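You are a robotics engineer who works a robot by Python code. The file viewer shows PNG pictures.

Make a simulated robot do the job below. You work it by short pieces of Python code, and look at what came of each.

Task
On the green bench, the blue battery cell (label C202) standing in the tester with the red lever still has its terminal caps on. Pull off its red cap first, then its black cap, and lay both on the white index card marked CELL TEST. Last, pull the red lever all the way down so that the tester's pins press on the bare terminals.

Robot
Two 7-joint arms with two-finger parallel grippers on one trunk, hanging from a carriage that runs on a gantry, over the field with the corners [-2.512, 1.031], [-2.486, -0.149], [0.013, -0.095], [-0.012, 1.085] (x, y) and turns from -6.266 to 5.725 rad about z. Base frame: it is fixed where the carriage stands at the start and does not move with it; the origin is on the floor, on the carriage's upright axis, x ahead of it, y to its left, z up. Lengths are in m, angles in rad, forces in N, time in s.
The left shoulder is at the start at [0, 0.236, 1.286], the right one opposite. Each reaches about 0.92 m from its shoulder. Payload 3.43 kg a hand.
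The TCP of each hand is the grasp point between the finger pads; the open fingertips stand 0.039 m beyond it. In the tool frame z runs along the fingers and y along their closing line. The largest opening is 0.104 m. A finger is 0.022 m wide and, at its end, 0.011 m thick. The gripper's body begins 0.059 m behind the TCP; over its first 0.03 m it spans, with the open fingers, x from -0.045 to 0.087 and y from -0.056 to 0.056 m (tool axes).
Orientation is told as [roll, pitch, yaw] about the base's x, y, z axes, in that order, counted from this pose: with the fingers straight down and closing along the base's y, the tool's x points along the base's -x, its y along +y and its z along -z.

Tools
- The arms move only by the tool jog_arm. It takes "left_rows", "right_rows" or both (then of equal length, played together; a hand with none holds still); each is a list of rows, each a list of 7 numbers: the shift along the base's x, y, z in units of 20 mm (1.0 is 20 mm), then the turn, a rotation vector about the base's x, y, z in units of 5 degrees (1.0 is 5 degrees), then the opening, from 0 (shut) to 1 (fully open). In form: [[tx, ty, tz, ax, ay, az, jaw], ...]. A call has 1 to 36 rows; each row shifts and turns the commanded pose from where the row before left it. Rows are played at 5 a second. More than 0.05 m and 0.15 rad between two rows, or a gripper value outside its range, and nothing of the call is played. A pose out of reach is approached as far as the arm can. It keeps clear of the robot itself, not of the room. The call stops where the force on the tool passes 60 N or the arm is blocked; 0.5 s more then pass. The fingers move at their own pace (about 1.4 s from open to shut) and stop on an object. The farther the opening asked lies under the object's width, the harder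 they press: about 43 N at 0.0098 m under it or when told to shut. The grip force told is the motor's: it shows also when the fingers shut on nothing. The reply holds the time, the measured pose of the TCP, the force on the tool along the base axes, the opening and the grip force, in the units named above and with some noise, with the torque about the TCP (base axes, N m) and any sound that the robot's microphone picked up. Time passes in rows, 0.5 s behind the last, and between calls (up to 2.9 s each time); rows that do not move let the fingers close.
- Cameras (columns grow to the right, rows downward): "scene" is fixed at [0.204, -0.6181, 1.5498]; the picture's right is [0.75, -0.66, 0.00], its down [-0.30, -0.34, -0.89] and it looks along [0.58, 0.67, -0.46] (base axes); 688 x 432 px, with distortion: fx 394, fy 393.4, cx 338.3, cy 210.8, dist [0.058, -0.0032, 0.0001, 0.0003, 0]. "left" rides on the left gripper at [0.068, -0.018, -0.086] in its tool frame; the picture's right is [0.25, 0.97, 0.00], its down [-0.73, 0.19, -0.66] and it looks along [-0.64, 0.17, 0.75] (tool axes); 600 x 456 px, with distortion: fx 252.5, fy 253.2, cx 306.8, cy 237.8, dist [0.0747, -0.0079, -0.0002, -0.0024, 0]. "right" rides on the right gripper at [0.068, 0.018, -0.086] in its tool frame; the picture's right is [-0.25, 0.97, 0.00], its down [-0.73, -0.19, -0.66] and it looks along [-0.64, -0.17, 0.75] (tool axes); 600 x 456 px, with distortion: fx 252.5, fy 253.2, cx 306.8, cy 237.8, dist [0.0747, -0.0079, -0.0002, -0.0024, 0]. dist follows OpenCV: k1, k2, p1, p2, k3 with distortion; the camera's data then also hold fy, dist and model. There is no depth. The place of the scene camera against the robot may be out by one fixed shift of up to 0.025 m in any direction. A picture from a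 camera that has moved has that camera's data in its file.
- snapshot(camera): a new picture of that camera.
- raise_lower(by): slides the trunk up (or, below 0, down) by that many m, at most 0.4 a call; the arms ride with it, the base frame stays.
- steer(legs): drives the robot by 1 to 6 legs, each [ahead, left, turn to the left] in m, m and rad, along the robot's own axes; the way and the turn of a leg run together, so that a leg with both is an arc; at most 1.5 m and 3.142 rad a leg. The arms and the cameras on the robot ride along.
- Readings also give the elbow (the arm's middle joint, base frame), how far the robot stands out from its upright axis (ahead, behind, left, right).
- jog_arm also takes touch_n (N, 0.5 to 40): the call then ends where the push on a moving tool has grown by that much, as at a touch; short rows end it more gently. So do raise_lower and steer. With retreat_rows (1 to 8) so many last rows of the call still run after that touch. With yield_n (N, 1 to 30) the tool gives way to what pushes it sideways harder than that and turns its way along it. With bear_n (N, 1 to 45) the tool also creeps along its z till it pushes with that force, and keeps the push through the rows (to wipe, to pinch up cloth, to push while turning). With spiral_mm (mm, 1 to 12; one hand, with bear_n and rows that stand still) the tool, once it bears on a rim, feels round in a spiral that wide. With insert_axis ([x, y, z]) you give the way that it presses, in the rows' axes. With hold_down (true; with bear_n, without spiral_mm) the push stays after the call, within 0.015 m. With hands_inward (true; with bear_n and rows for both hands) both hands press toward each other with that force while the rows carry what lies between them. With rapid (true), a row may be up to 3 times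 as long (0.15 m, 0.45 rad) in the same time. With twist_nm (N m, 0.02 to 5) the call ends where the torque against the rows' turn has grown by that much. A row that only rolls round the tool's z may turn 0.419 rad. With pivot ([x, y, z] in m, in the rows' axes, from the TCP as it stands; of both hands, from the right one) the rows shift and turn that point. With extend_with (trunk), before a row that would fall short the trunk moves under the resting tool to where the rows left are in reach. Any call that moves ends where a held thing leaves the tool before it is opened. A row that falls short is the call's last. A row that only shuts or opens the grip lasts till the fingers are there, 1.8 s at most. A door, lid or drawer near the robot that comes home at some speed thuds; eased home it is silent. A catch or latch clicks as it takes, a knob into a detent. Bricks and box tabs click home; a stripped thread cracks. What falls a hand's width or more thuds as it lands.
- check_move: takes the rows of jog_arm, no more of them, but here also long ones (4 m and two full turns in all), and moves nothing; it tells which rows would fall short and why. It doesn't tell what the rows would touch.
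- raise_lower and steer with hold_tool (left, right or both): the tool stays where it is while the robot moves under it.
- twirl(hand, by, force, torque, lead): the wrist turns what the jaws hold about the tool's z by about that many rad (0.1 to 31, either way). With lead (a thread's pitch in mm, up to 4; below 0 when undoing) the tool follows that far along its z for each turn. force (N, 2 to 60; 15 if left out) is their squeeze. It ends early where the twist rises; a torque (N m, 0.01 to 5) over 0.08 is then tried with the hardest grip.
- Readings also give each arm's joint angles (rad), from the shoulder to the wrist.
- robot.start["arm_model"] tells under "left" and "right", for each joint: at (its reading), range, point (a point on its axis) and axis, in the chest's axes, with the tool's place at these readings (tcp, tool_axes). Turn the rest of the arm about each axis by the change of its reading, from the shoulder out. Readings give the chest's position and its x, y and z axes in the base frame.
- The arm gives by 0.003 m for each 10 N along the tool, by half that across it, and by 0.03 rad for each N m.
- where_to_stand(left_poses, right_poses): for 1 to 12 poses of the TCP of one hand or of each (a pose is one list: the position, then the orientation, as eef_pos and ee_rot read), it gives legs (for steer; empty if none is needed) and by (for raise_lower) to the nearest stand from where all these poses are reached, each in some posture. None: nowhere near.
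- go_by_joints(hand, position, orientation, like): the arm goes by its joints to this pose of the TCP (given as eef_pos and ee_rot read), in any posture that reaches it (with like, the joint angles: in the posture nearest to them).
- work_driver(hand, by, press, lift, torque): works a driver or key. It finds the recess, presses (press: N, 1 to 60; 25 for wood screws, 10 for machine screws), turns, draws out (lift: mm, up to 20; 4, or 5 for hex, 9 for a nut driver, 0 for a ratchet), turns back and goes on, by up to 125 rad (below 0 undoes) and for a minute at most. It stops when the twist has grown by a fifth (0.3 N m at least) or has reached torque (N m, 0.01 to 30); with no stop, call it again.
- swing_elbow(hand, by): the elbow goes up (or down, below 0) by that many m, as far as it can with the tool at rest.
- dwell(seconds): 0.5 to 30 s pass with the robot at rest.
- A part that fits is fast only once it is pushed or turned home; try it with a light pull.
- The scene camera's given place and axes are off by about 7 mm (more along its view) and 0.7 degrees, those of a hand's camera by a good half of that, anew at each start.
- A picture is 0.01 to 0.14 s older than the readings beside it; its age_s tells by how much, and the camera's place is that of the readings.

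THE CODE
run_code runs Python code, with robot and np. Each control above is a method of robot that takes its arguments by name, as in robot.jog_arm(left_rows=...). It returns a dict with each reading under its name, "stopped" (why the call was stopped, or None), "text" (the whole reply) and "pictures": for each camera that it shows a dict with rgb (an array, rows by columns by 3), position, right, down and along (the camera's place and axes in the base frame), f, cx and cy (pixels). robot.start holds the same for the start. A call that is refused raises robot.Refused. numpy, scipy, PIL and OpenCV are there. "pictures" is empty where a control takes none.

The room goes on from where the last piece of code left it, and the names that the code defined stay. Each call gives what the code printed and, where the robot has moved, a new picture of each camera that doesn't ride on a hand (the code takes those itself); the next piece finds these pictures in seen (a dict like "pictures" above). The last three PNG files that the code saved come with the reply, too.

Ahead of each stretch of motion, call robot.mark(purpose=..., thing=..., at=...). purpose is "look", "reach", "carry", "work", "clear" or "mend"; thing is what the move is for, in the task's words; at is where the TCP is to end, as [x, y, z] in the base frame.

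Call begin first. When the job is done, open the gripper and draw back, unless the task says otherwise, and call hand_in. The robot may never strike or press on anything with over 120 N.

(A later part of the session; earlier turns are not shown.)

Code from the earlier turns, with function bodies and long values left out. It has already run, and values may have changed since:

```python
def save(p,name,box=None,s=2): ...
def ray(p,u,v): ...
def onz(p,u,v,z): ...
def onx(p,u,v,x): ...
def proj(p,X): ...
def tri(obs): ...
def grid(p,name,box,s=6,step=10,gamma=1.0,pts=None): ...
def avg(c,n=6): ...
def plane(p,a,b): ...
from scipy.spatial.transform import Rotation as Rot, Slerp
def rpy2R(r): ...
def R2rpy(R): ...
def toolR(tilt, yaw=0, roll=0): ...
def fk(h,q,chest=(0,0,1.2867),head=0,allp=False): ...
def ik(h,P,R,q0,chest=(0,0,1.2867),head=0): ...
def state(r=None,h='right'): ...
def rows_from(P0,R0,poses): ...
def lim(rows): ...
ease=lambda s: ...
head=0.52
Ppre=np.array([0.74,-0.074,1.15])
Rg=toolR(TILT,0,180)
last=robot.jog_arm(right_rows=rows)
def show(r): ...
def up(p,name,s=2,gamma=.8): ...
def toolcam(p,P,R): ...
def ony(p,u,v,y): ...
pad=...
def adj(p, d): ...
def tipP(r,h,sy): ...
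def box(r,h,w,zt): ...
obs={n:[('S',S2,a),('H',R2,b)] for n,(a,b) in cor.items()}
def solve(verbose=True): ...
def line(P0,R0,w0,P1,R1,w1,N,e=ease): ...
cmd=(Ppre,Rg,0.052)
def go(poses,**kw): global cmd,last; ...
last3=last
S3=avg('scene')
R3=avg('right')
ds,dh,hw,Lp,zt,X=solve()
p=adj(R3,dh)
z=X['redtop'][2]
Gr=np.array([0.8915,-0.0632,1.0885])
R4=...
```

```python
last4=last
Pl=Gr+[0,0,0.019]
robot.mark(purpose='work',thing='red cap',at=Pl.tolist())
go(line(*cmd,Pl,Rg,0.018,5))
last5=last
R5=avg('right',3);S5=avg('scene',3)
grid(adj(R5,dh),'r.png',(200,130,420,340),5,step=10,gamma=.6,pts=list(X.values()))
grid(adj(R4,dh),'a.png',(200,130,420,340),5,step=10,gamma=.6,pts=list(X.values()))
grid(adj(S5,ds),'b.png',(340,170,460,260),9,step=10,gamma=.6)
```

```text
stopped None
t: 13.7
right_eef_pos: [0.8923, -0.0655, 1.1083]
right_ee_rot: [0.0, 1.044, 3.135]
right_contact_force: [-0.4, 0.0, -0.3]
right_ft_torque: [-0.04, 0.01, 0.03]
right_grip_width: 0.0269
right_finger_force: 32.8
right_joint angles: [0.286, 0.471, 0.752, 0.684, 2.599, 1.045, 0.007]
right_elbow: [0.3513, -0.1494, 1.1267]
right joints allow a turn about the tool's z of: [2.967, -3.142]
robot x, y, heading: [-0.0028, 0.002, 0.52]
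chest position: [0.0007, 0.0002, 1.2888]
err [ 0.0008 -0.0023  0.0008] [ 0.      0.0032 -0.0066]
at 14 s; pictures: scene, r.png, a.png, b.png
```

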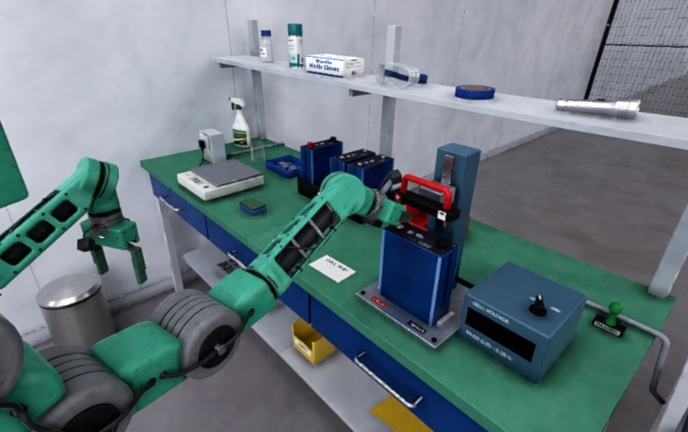

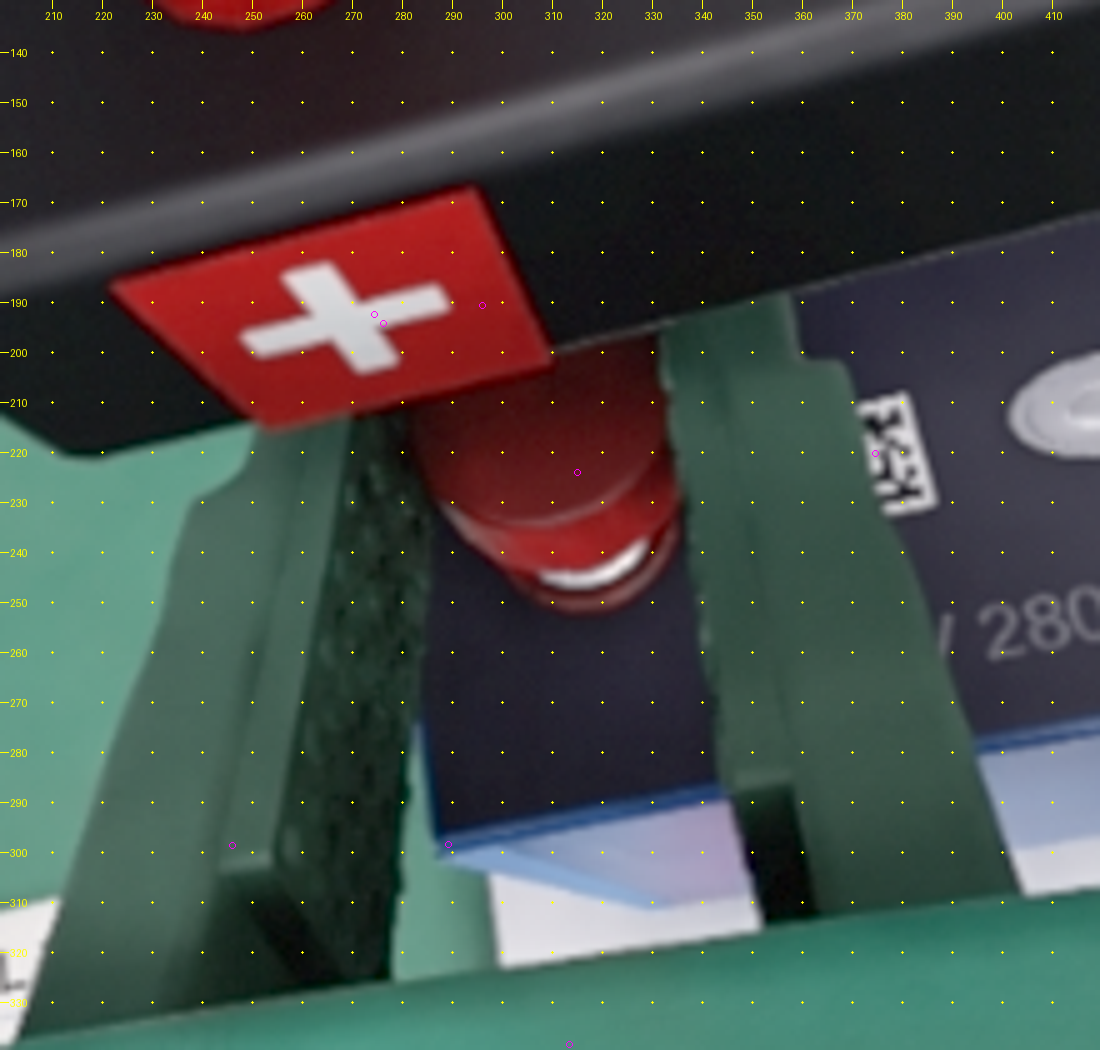

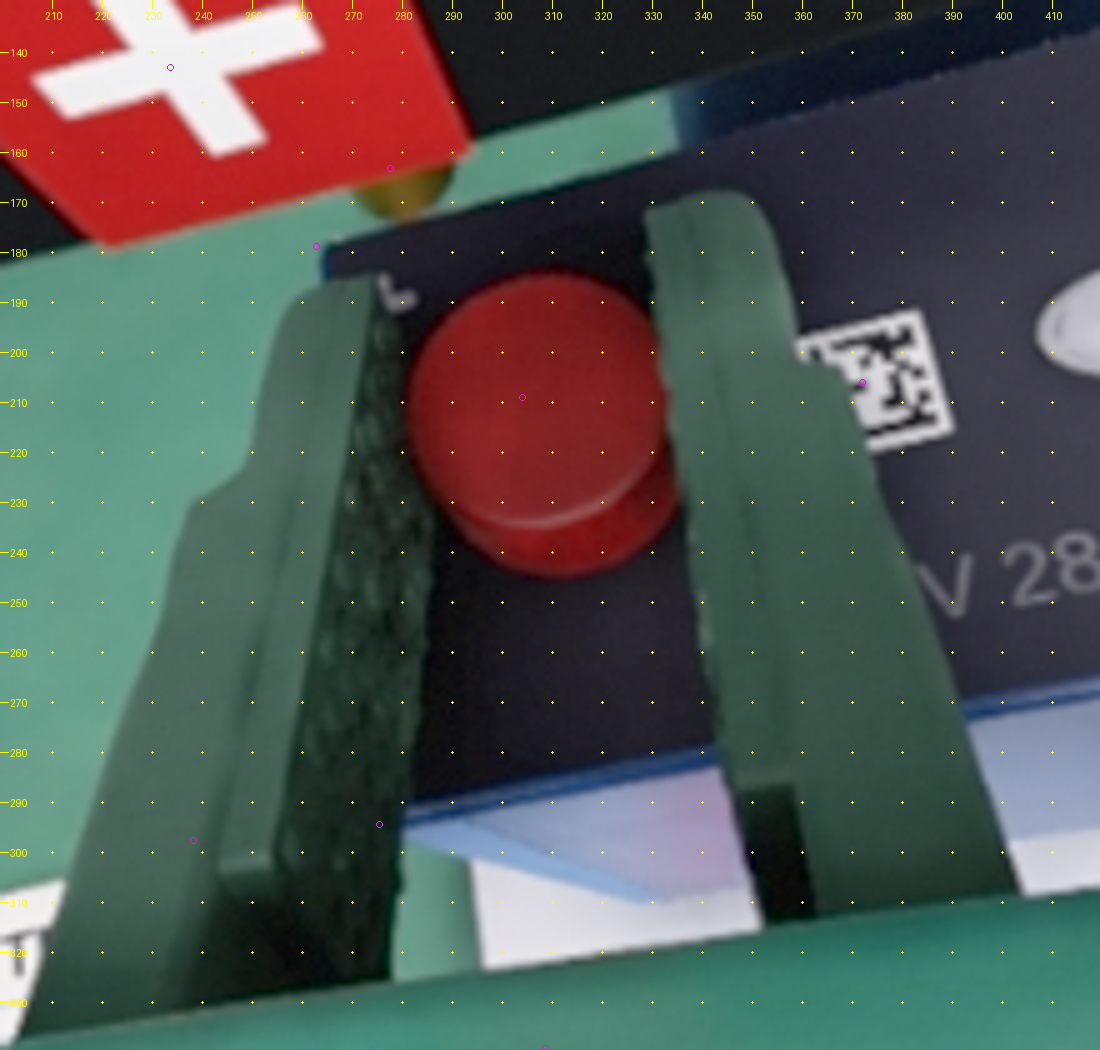

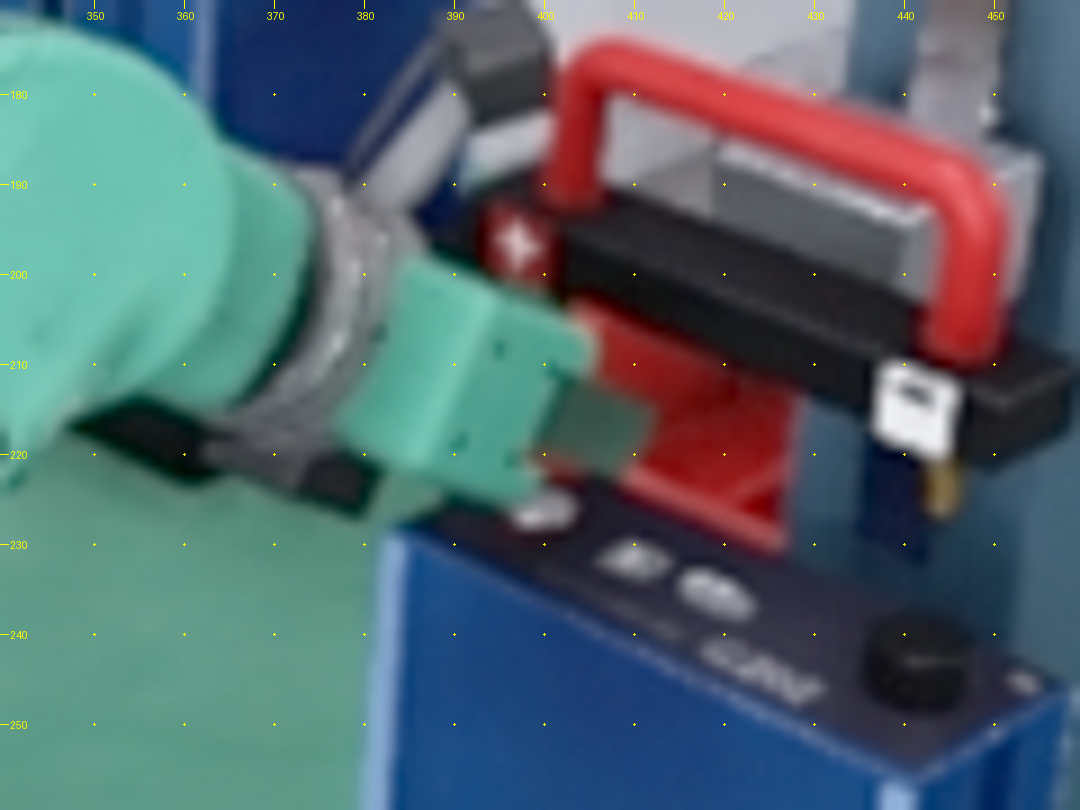

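```python
from scipy.interpolate import CubicSpline, PchipInterpolator
P4,Rt4=state(last4)
capb=onz(adj(R4,dh),307.5,209.5,1.0795)-[0,0,0.0165]
capT=Rt4.T@(capb-P4);print(capb,capT)
qa=np.array(last['right_joint angles']);chest=np.array(last['chest position'])
for dz in [0,-.05,-.1]:
  for yaw in [10,20,27]:
    Rp=toolR(30,yaw,180);Pp=np.array([0.85,0.172,0.849])-Rp@capT
    q,e=ik('right',Pp,Rp,qa,chest+[0,0,dz],head);print(dz,yaw,Pp,q,e)
def spline(way,N):
    # way: list of (P,R,w); smooth path, timed by length
    Ps=np.array([w[0] for w in way])
    d=np.linalg.norm(np.diff(Ps,axis=0),axis=1)+0.12*np.array([Rot.from_matrix(b[1]@a[1].T).magnitude() for a,b in zip(way,way[1:])])
    t=np.r_[0,np.cumsum(d)];t/=t[-1]
    f=PchipInterpolator(t,Ps);sl=Slerp(t,Rot.from_matrix([w[1] for w in way]))
    ss=[min(1,ease(i/N)) for i in range(1,N+1)]
    return [(f(s),sl(s).as_matrix(),float(np.interp(s,t,[w[2] for w in way]))) for s in ss]
Rp=toolR(30,22,180);Pp=np.array([0.85,0.172,0.849])-Rp@capT
way=[cmd,(np.array([0.845,-0.055,1.113]),Rg,.018),(np.array([0.815,0.04,1.09]),toolR(30,5,180),.018),(np.array([0.83,0.15,0.98]),toolR(30,16,180),.018),(Pp+[0,0,.02],Rp,.018)]
poses=spline(way,20);rows=rows_from(cmd[0],cmd[1],poses+[(Pp-[0,0,.004],Rp,.018)]);print(lim(rows))
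print(robot.check_move(right_rows=rows)['text'])
```

```text
[ 0.9037 -0.0656  1.063 ] [-0.0145  0.0005  0.0231]
0 10 [0.8373 0.1703 0.8731] [-0.048   1.0767 -0.188   0.3494  2.0206  0.4671  1.0499] 0.0013751653815895213
0 20 [0.8378 0.1681 0.8731] [0.0043 0.8488 0.0601 0.4055 2.5585 0.3562 0.4674] 0.00013279204557523855
0 27 [0.8384 0.1667 0.8731] [0.0346 0.9581 0.1736 0.0349 2.8623 0.1384 0.2151] 0.005707070081888648
-0.05 10 [0.8373 0.1703 0.8731] [-0.0483  0.7675  0.2034  0.4814  2.2876  0.6362  0.6557] 7.971730274752987e-05
-0.05 20 [0.8378 0.1681 0.8731] [0.0042 0.6647 0.3299 0.4773 2.6733 0.5243 0.2536] 3.949353131293206e-05
-0.05 27 [0.8384 0.1667 0.8731] [0.0257 0.687  0.6068 0.0349 2.8623 0.3274 0.118 ] 0.010968870213562902
-0.1 10 [0.8373 0.1703 0.8731] [-0.0483  0.6715  0.3785  0.5301  2.3654  0.7573  0.4883] 4.138128535791276e-05
-0.1 20 [0.8378 0.1681 0.8731] [0.0042 0.59   0.4705 0.5359 2.7021 0.6634 0.141 ] 2.055326995310353e-05
-0.1 27 [0.8384 0.1667 0.8731] [ 0.0272  0.8212 -0.1719  1.0448  2.8623  0.758  -0.1201] 0.010007798827806733
(21, np.float64(0.029246784619349913), np.float64(0.03180089655659784))
every row is in reach
at 14 s; pictures: scene
```

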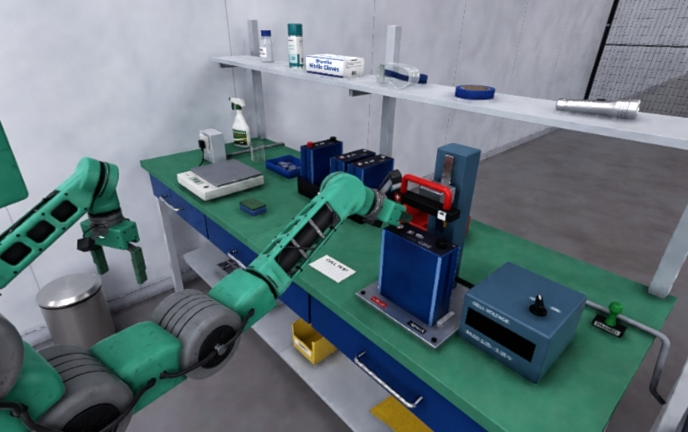

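```python
Rp=toolR(30,18,180);Pp=np.array([0.847,0.170,0.849])-Rp@capT
robot.mark(purpose='carry',thing='red cap',at=Pp.tolist())
way=[cmd,(np.array([0.845,-0.052,1.112]),Rg,.018),(np.array([0.82,0.04,1.085]),toolR(30,5,180),.018),(np.array([0.83,0.15,0.975]),toolR(30,14,180),.018),(Pp+[0,0,.012],Rp,.018)]
go(spline(way,20))
if last['stopped'] is None:
    R6=avg('right',3);S6=avg('scene',3);last6=last
    grid(adj(R6,dh),'r.png',(0,0,600,456),2,step=50,gamma=.9,pts=list(X.values()))
    grid(adj(S6,ds),'b.png',(260,200,400,310),8,step=10,gamma=.8)
```

```text
stopped None
t: 18.1
right_eef_pos: [0.8333, 0.1655, 0.8841]
right_ee_rot: [0.002, 1.049, -2.827]
right_contact_force: [-0.1, 0.5, -0.6]
right_ft_torque: [-0.01, -0.04, 0.0]
right_grip_width: 0.0269
right_finger_force: 32.9
right_joint angles: [-0.007, 0.744, 0.197, 0.424, 2.51, 0.433, 0.487]
right_elbow: [0.344, -0.0729, 1.1045]
right joints allow a turn about the tool's z of: [2.618, -3.665]
robot x, y, heading: [-0.0028, 0.002, 0.52]
chest position: [0.0007, 0.0001, 1.2888]
err [-0.0014 -0.001  -0.001 ] [-0.0004 -0.002  -0.0013]
at 18 s; pictures: scene, r.png, b.png
```

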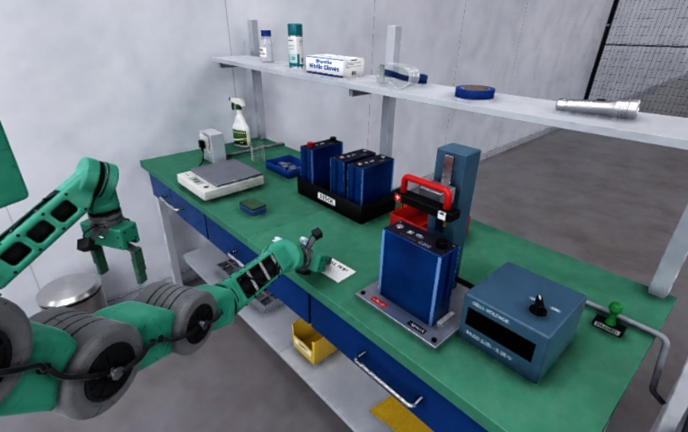

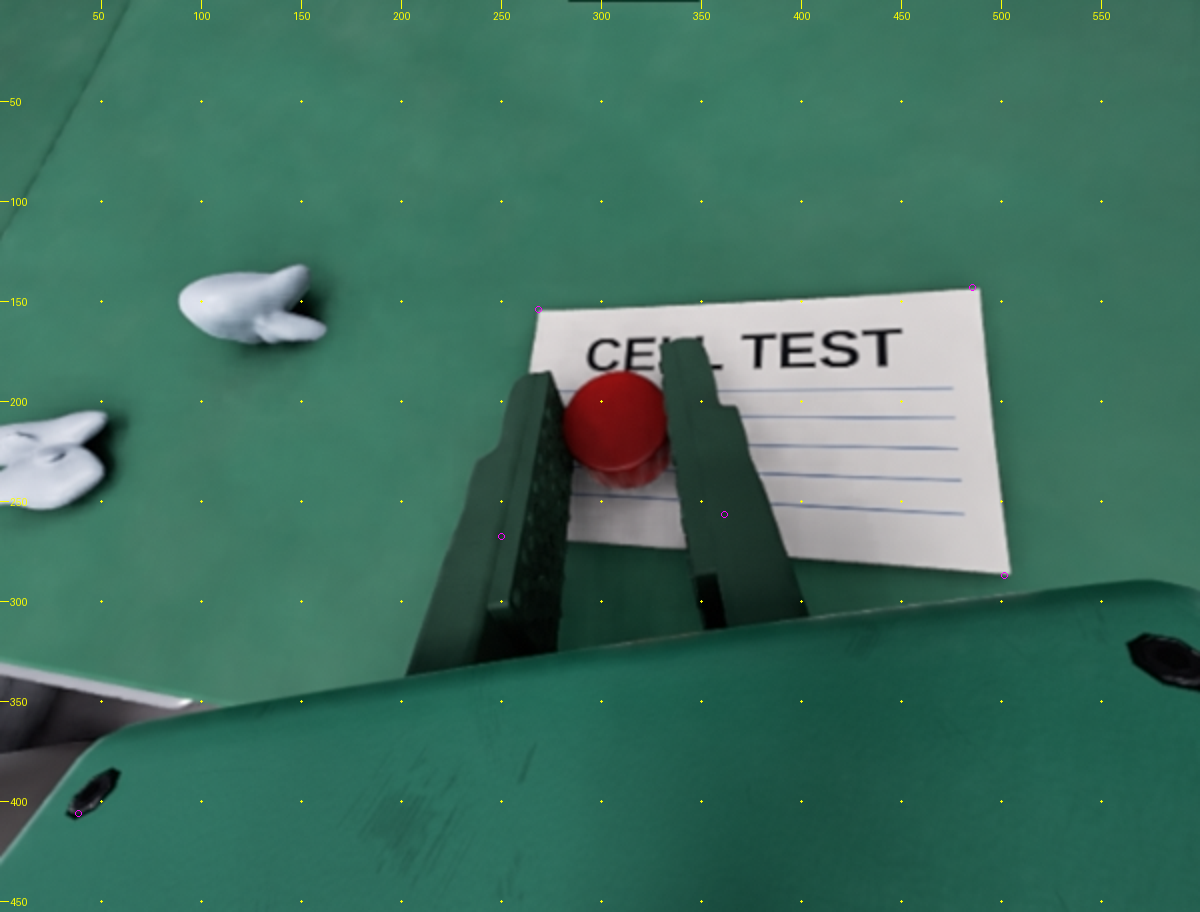

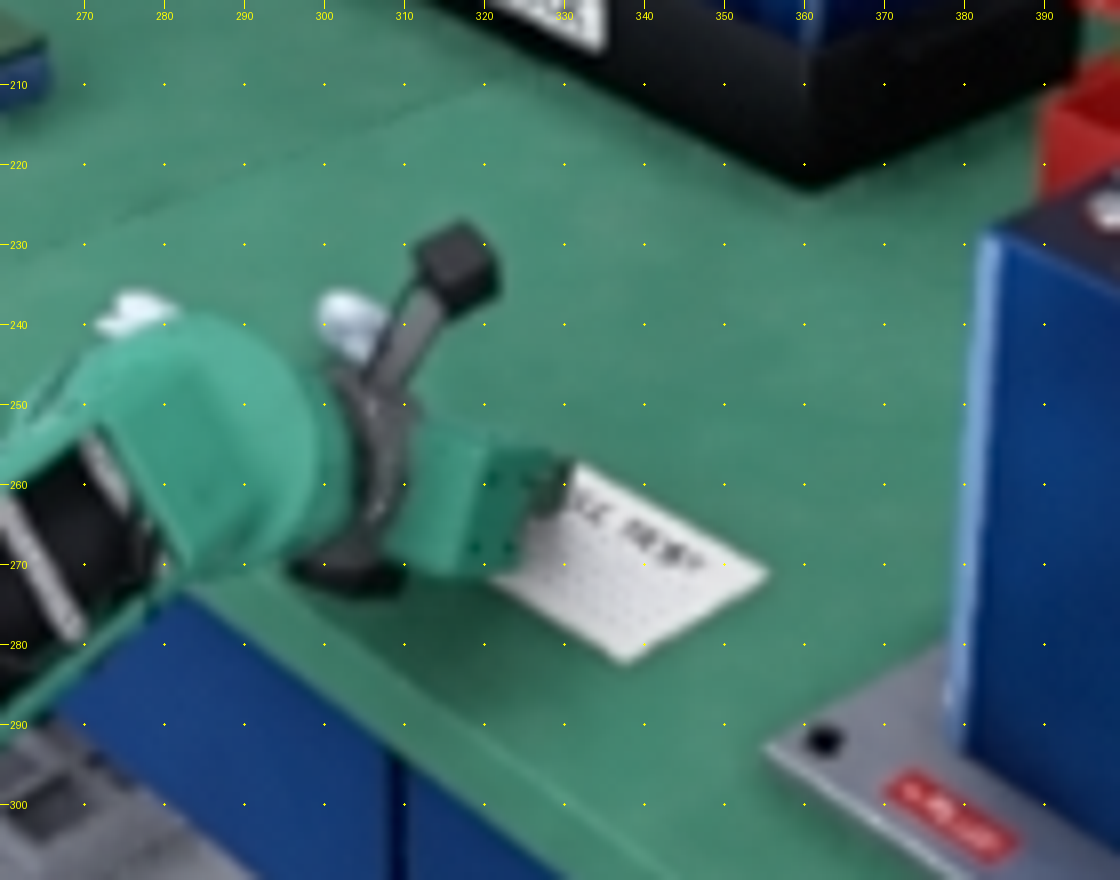

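```python
go(line(*cmd,Pp+[0.002,0.002,-0.004],Rp,0.018,7,e=lambda s:s),touch_n=2.5)
```

```text
stopped stopped in row 7 (right hand): the force on the tool changed by as much as was asked; the commanded pose now lies on the row's line, as far along as the tool got
t: 20.0
right_eef_pos: [0.8384, 0.1664, 0.8746]
right_ee_rot: [0.0, 1.049, -2.827]
right_contact_force: [-0.4, -0.5, 0.7]
right_ft_torque: [0.03, 0.0, 0.0]
right_grip_width: 0.0269
right_finger_force: 32.4
right_joint angles: [-0.003, 0.866, 0.061, 0.377, 2.44, 0.37, 0.595]
right_elbow: [0.3537, -0.0669, 1.1157]
right joints allow a turn about the tool's z of: [2.443, -4.363]
robot x, y, heading: [-0.0028, 0.002, 0.52]
chest position: [0.0007, 0.0002, 1.2887]
stopped in row 7 (right hand): the force on the tool changed by as much as was asked; the commanded pose now lies on the row's line, as far along as the tool got
err [ 0.0017 -0.0021  0.0055] [ 0.0006 -0.0017  0.0004]
at 20 s; pictures: scene
```

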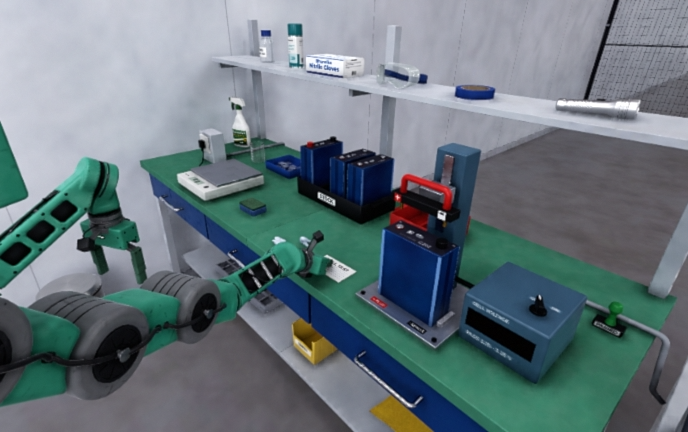

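```python
cmd=(np.array([0.8365,0.168,0.8746]),Rp,0.018)
Gb=np.array([0.8938,-0.1862,1.0892]);Rb=toolR(30,-3,180)
Pc=cmd[0]+np.array([-0.012,-0.004,0.045])
robot.mark(purpose='clear',thing='red cap',at=Pc.tolist())
go([(cmd[0],Rp,0.040)]+line(cmd[0],Rp,.040,Pc,Rp,.040,4))
R7=robot.snapshot(camera='right')['pictures']['right'];grid(R7,'a.png',(0,0,600,456),1.5,step=50)
way=[cmd,(np.array([0.82,0.13,1.01]),toolR(30,13,180),.04),(np.array([0.81,0.01,1.105]),toolR(30,5,180),.04),(np.array([0.825,-0.15,1.125]),toolR(30,-2,180),.04),(Gb-0.03*Rb[:,2],Rb,.04)]
poses=spline(way,20);rows=rows_from(cmd[0],cmd[1],poses+[(Gb,Rb,.04)]);print(lim(rows))
print(robot.check_move(right_rows=rows)['text'])
```

```text
stopped None
t: 22.2
right_eef_pos: [0.8238, 0.1635, 0.9195]
right_ee_rot: [0.0, 1.049, -2.829]
right_contact_force: [0.1, -0.5, -0.1]
right_ft_torque: [-0.01, 0.02, 0.02]
right_grip_width: 0.04
right_finger_force: 0.2
right_joint angles: [-0.01, 0.569, 0.412, 0.51, 2.592, 0.565, 0.326]
right_elbow: [0.3259, -0.0816, 1.0944]
right joints allow a turn about the tool's z of: [2.618, -3.491]
robot x, y, heading: [-0.0028, 0.002, 0.52]
chest position: [0.0007, 0.0002, 1.2888]
err [-0.0007 -0.0005 -0.0001] [ 0.0006 -0.0017 -0.0016]
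(21, np.float64(0.033047906951163296), np.float64(0.028455481783384702))
every row is in reach
at 22 s; pictures: scene, a.png
```

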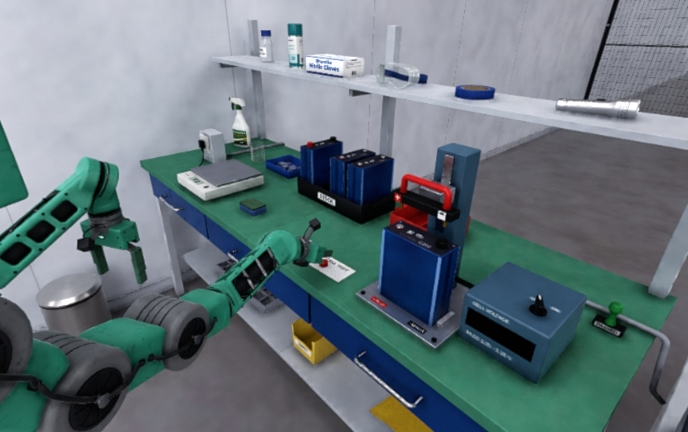

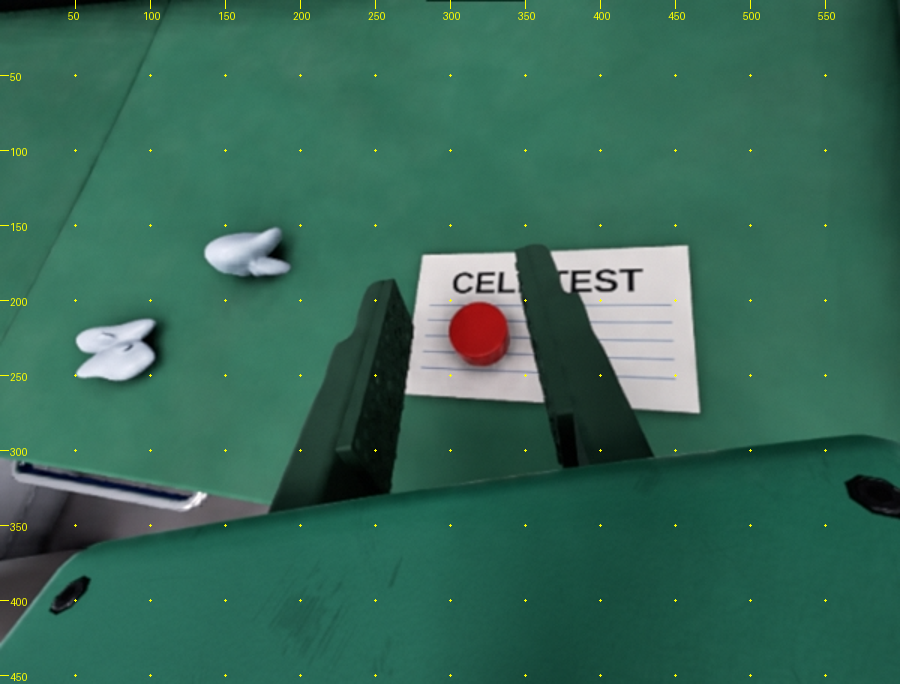

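```python
robot.mark(purpose='reach',thing='black cap',at=Gb.tolist())
go(poses)
last8=last
R8=avg('right');S8=avg('scene',3)
grid(adj(R8,dh),'r.png',(0,0,600,456),2,step=50,gamma=.7,pts=list(X.values()))
grid(adj(R8,dh),'a.png',(220,70,420,280),5,step=10,gamma=.55,pts=list(X.values()))
```

```text
stopped None
t: 26.8
right_eef_pos: [0.8669, -0.1862, 1.1056]
right_ee_rot: [-0.007, 1.046, 3.082]
right_contact_force: [0.0, 0.9, -0.3]
right_ft_torque: [0.0, 0.01, 0.03]
right_grip_width: 0.04
right_finger_force: 0.1
right_joint angles: [0.469, 0.267, 0.855, 0.857, 2.735, 1.1, -0.178]
right_elbow: [0.3236, -0.1975, 1.097]
right joints allow a turn about the tool's z of: [3.142, -2.793]
robot x, y, heading: [-0.0028, 0.002, 0.52]
chest position: [0.0005, 0.0002, 1.2888]
err [-0.001  -0.0014  0.0014] [ 0.0036  0.001  -0.0012]
at 27 s; pictures: scene, r.png, a.png
```

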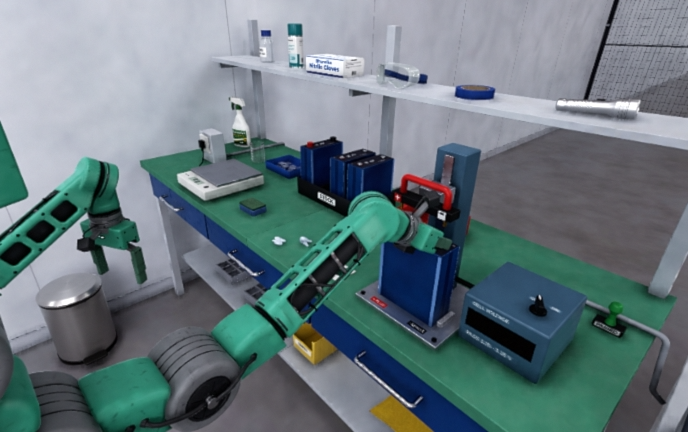

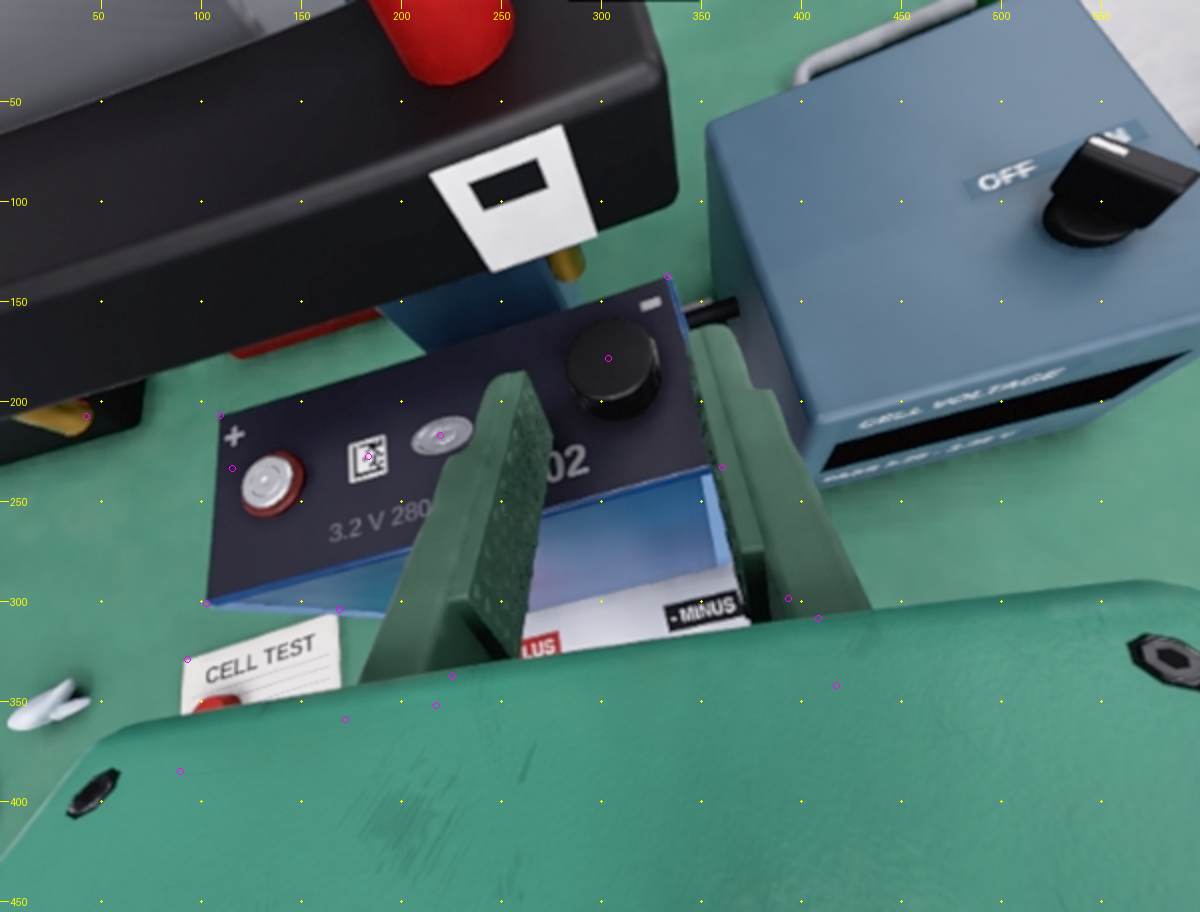

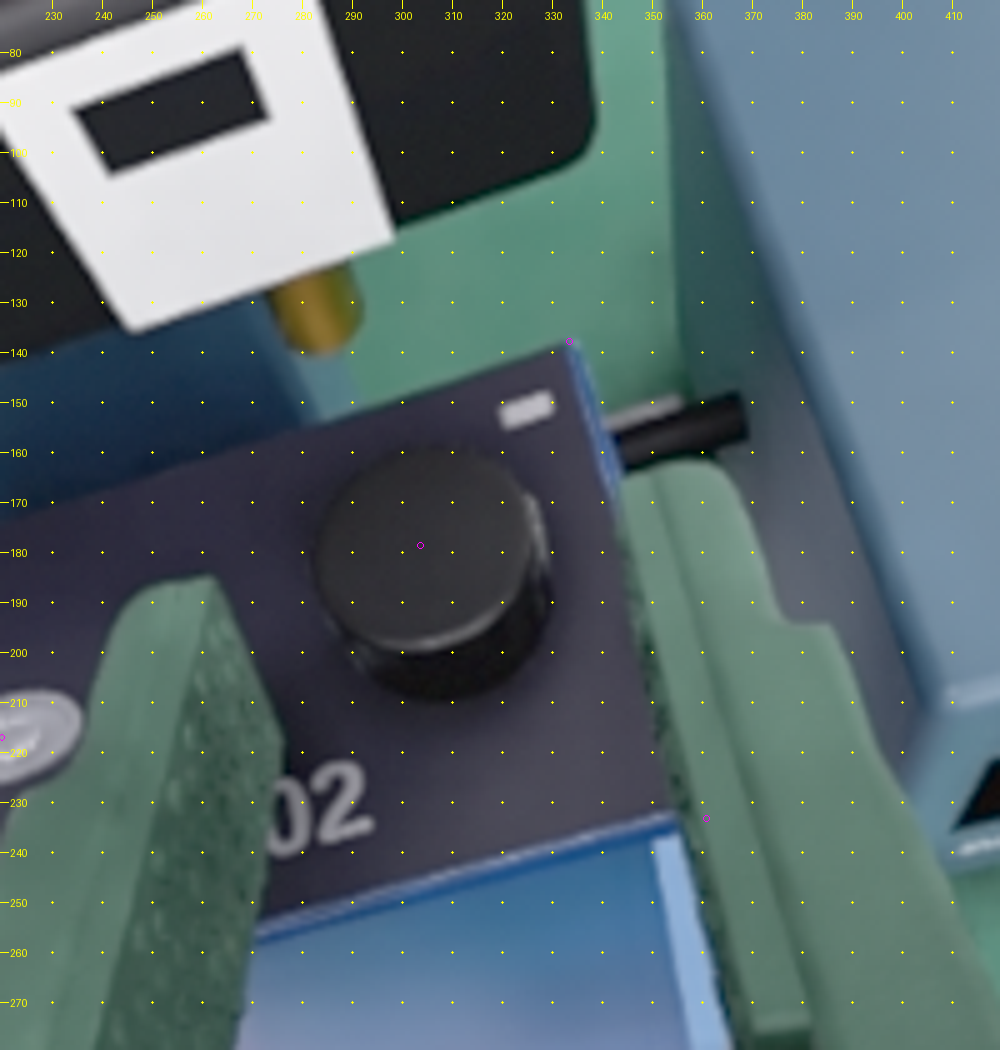

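```python
print(onz(adj(R8,dh),304.5,179,1.0801))
Gb=np.array([0.8942,-0.185,1.0892])
robot.mark(purpose='reach',thing='black cap',at=Gb.tolist())
go(line(*cmd,Gb,Rb,0.040,7),touch_n=6)
if last['stopped'] is None:
    go([(Gb,Rb,0.018)])
    last9=last;R9=avg('right',3)
    grid(adj(R9,dh),'a.png',(200,130,420,340),4,step=10,gamma=.5,pts=list(X.values()))
    if 0.024<last['right_grip_width']<0.030:
        Pl=Gb+[0,0,0.019]
        robot.mark(purpose='work',thing='black cap',at=Pl.tolist())
        go(line(*cmd,Pl,Rb,0.018,5))
        last10=last;R10=avg('right',3);S10=avg('scene',3)
        grid(adj(R10,dh),'r.png',(0,0,600,456),2,step=50,gamma=.55,pts=list(X.values()))
        grid(adj(S10,ds),'b.png',(370,170,490,280),8,step=10,gamma=.6)
```

```text
[ 0.9059 -0.1873  1.0801]
stopped None
t: 28.6
right_eef_pos: [0.8933, -0.1835, 1.0894]
right_ee_rot: [-0.007, 1.045, 3.081]
right_contact_force: [-0.1, 0.7, 0.3]
right_ft_torque: [-0.03, -0.01, 0.0]
right_grip_width: 0.04
right_finger_force: 0.1
right_joint angles: [0.469, 0.391, 0.763, 0.754, 2.754, 1.014, -0.141]
right_elbow: [0.3424, -0.1937, 1.1062]
right joints allow a turn about the tool's z of: [3.142, -2.793]
robot x, y, heading: [-0.0028, 0.002, 0.52]
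chest position: [0.0007, 0.0001, 1.2888]
err [-0.0009  0.0015  0.0002] [ 0.0036  0.002  -0.0022]
stopped None
t: 29.8
right_eef_pos: [0.8941, -0.1854, 1.091]
right_ee_rot: [-0.003, 1.045, 3.084]
right_contact_force: [0.3, -0.9, 0.0]
right_mean force: [-0.06, -0.59, -0.02]
right_ft_torque: [-0.01, 0.0, -0.01]
right_grip_width: 0.0267
right_finger_force: 34.2
right_joint angles: [0.469, 0.393, 0.763, 0.754, 2.754, 1.016, -0.141]
right_elbow: [0.3429, -0.1944, 1.1073]
right joints allow a turn about the tool's z of: [3.142, -2.793]
robot x, y, heading: [-0.0028, 0.002, 0.52]
chest position: [0.0006, -0.0, 1.2888]
heard: pop
err [-0.0001 -0.0004  0.0018] [ 0.0016  0.0021 -0.0026]
stopped None
t: 31.2
right_eef_pos: [0.8937, -0.185, 1.1091]
right_ee_rot: [-0.007, 1.045, 3.083]
right_contact_force: [-0.2, -1.0, 0.1]
right_ft_torque: [-0.03, 0.0, 0.0]
right_grip_width: 0.0267
right_finger_force: 33.9
right_joint angles: [0.471, 0.4, 0.789, 0.744, 2.751, 1.045, -0.157]
right_elbow: [0.3455, -0.1951, 1.12]
right joints allow a turn about the tool's z of: [3.142, -2.793]
robot x, y, heading: [-0.0028, 0.002, 0.52]
chest position: [0.0007, 0.0006, 1.2921]
err [-0.0005  0.      0.0009] [ 0.0036  0.002  -0.0002]
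at 31 s; pictures: scene, a.png, r.png, b.png
```

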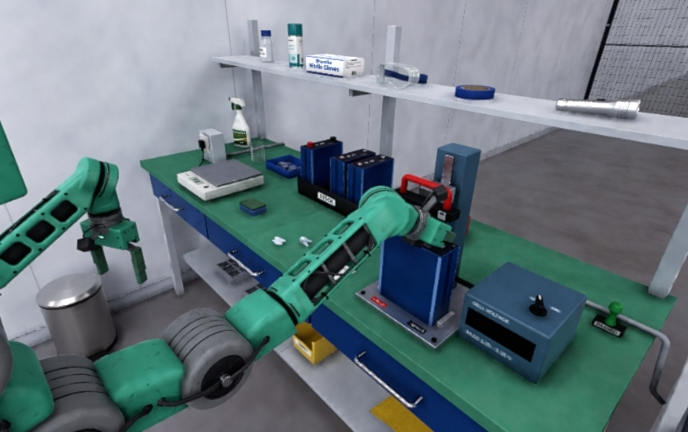

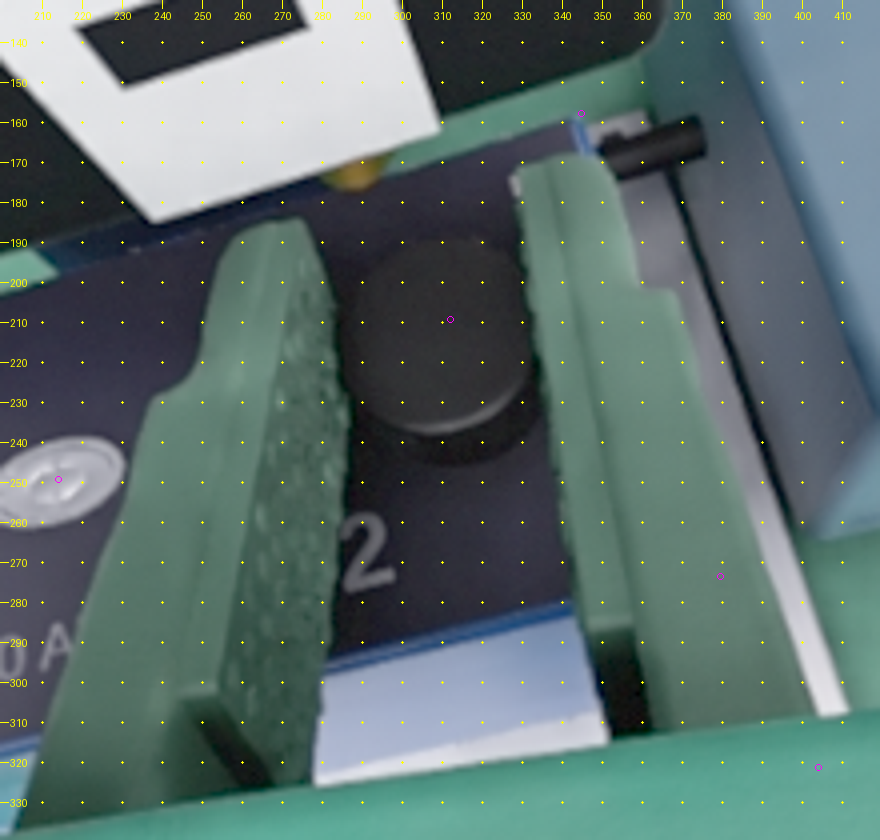

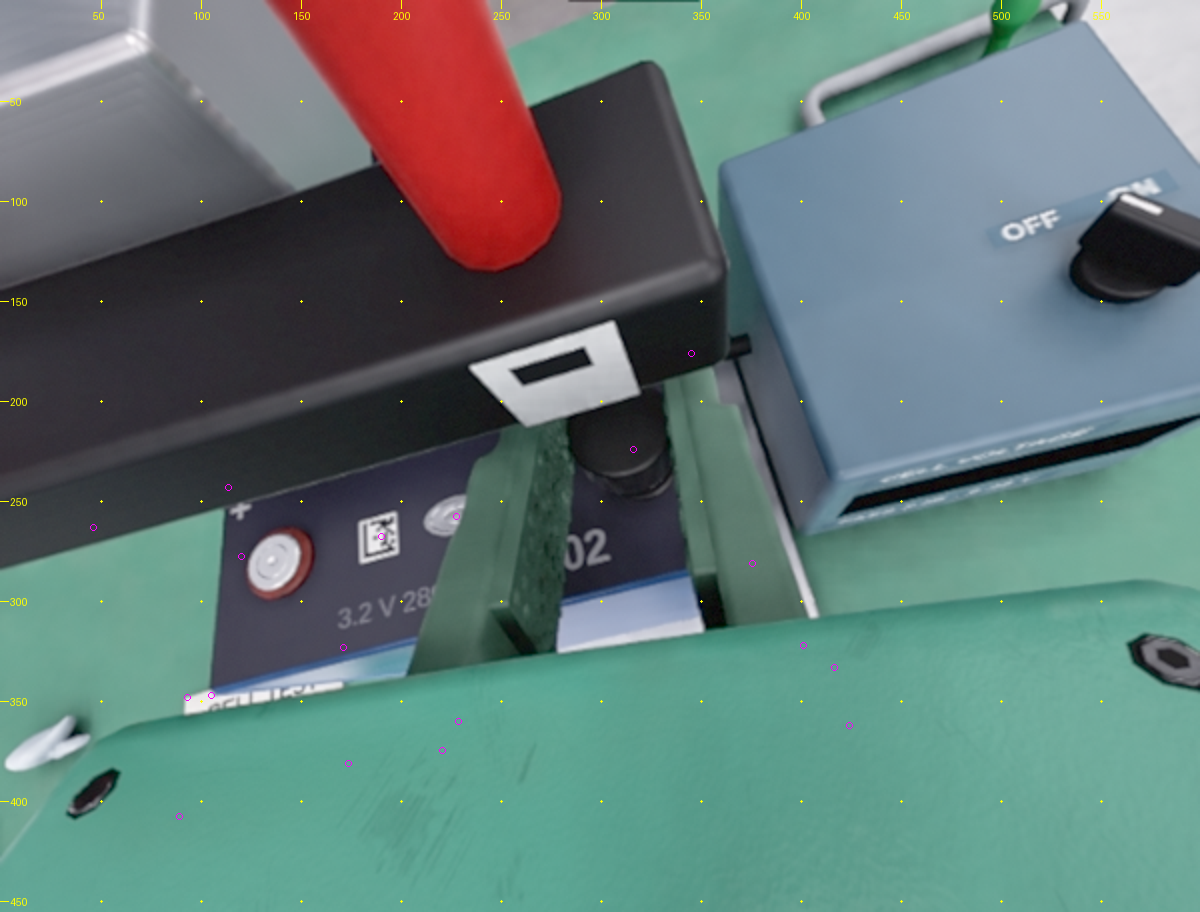

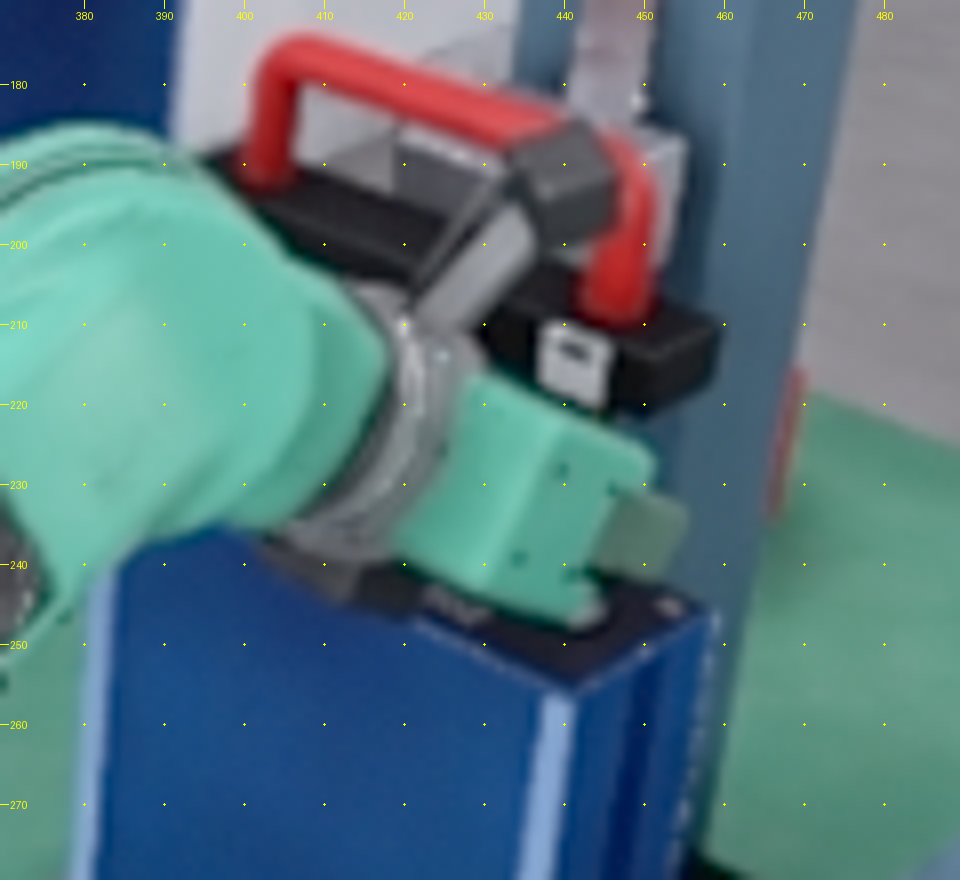

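```python
print('red on card',onz(adj(R7,dh),318,220,0.8675))
P9,Rt9=state(last9)
capb=onz(adj(R9,dh),310,212.5,1.0798)-[0,0,0.0165];capT2=Rt9.T@(capb-P9);print(capT2)
Rp=toolR(30,14,180);Pp=np.array([0.854,0.114,0.8505])-Rp@capT2;print(Pp)
robot.mark(purpose='carry',thing='black cap',at=Pp.tolist())
way=[cmd,(np.array([0.84,-0.165,1.114]),toolR(30,-2,180),.018),(np.array([0.815,-0.06,1.105]),toolR(30,2,180),.018),(np.array([0.818,0.04,1.055]),toolR(30,7,180),.018),(np.array([0.833,0.10,0.965]),toolR(30,12,180),.018),(Pp+[0,0,.012],Rp,.018)]
go(spline(way,22))
if last['stopped'] is None:
    R11=robot.snapshot(camera='right')['pictures']['right'];grid(R11,'a.png',(0,0,600,456),1.5,step=50)
    go(line(*cmd,Pp+[0,0,-0.006],Rp,0.018,8,e=lambda s:s),touch_n=2.5)
    R12=avg('right',3);grid(R12,'r.png',(0,0,600,456),2,step=50,gamma=.7)
```

```text
red on card [0.8478 0.171  0.8675]
[-0.0184 -0.0005  0.0235]
[0.8433 0.1108 0.8782]
stopped None
t: 36.0
right_eef_pos: [0.8446, 0.1087, 0.89]
right_ee_rot: [0.006, 1.044, -2.896]
right_contact_force: [-0.9, 0.0, -0.1]
right_ft_torque: [0.0, -0.03, -0.01]
right_grip_width: 0.0267
right_finger_force: 34.2
right_joint angles: [0.061, 0.609, 0.293, 0.527, 2.55, 0.506, 0.405]
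right_elbow: [0.3357, -0.0979, 1.0843]
right joints allow a turn about the tool's z of: [2.618, -3.665]
robot x, y, heading: [-0.0028, 0.002, 0.52]
chest position: [0.0012, -0.0001, 1.2894]
err [ 0.0013 -0.0021 -0.0002] [-0.0037  0.0024 -0.0039]
stopped stopped in row 8 (right hand): the force on the tool changed by as much as was asked; the commanded pose now lies on the row's line, as far along as the tool got
t: 38.2
right_eef_pos: [0.8431, 0.111, 0.8772]
right_ee_rot: [0.005, 1.046, -2.896]
right_contact_force: [0.1, -1.0, -0.1]
right_ft_torque: [0.01, 0.01, 0.01]
right_grip_width: 0.0267
right_finger_force: 33.4
right_joint angles: [0.059, 0.639, 0.25, 0.51, 2.52, 0.471, 0.456]
right_elbow: [0.3393, -0.0972, 1.0879]
right joints allow a turn about the tool's z of: [2.618, -3.665]
robot x, y, heading: [-0.0028, 0.002, 0.52]
chest position: [0.0011, -0.0001, 1.2894]
stopped in row 8 (right hand): the force on the tool changed by as much as was asked; the commanded pose now lies on the row's line, as far along as the tool got
err [-0.0002  0.0002  0.005 ] [-0.0027  0.0006 -0.0031]
at 38 s; pictures: scene, a.png, r.png
```

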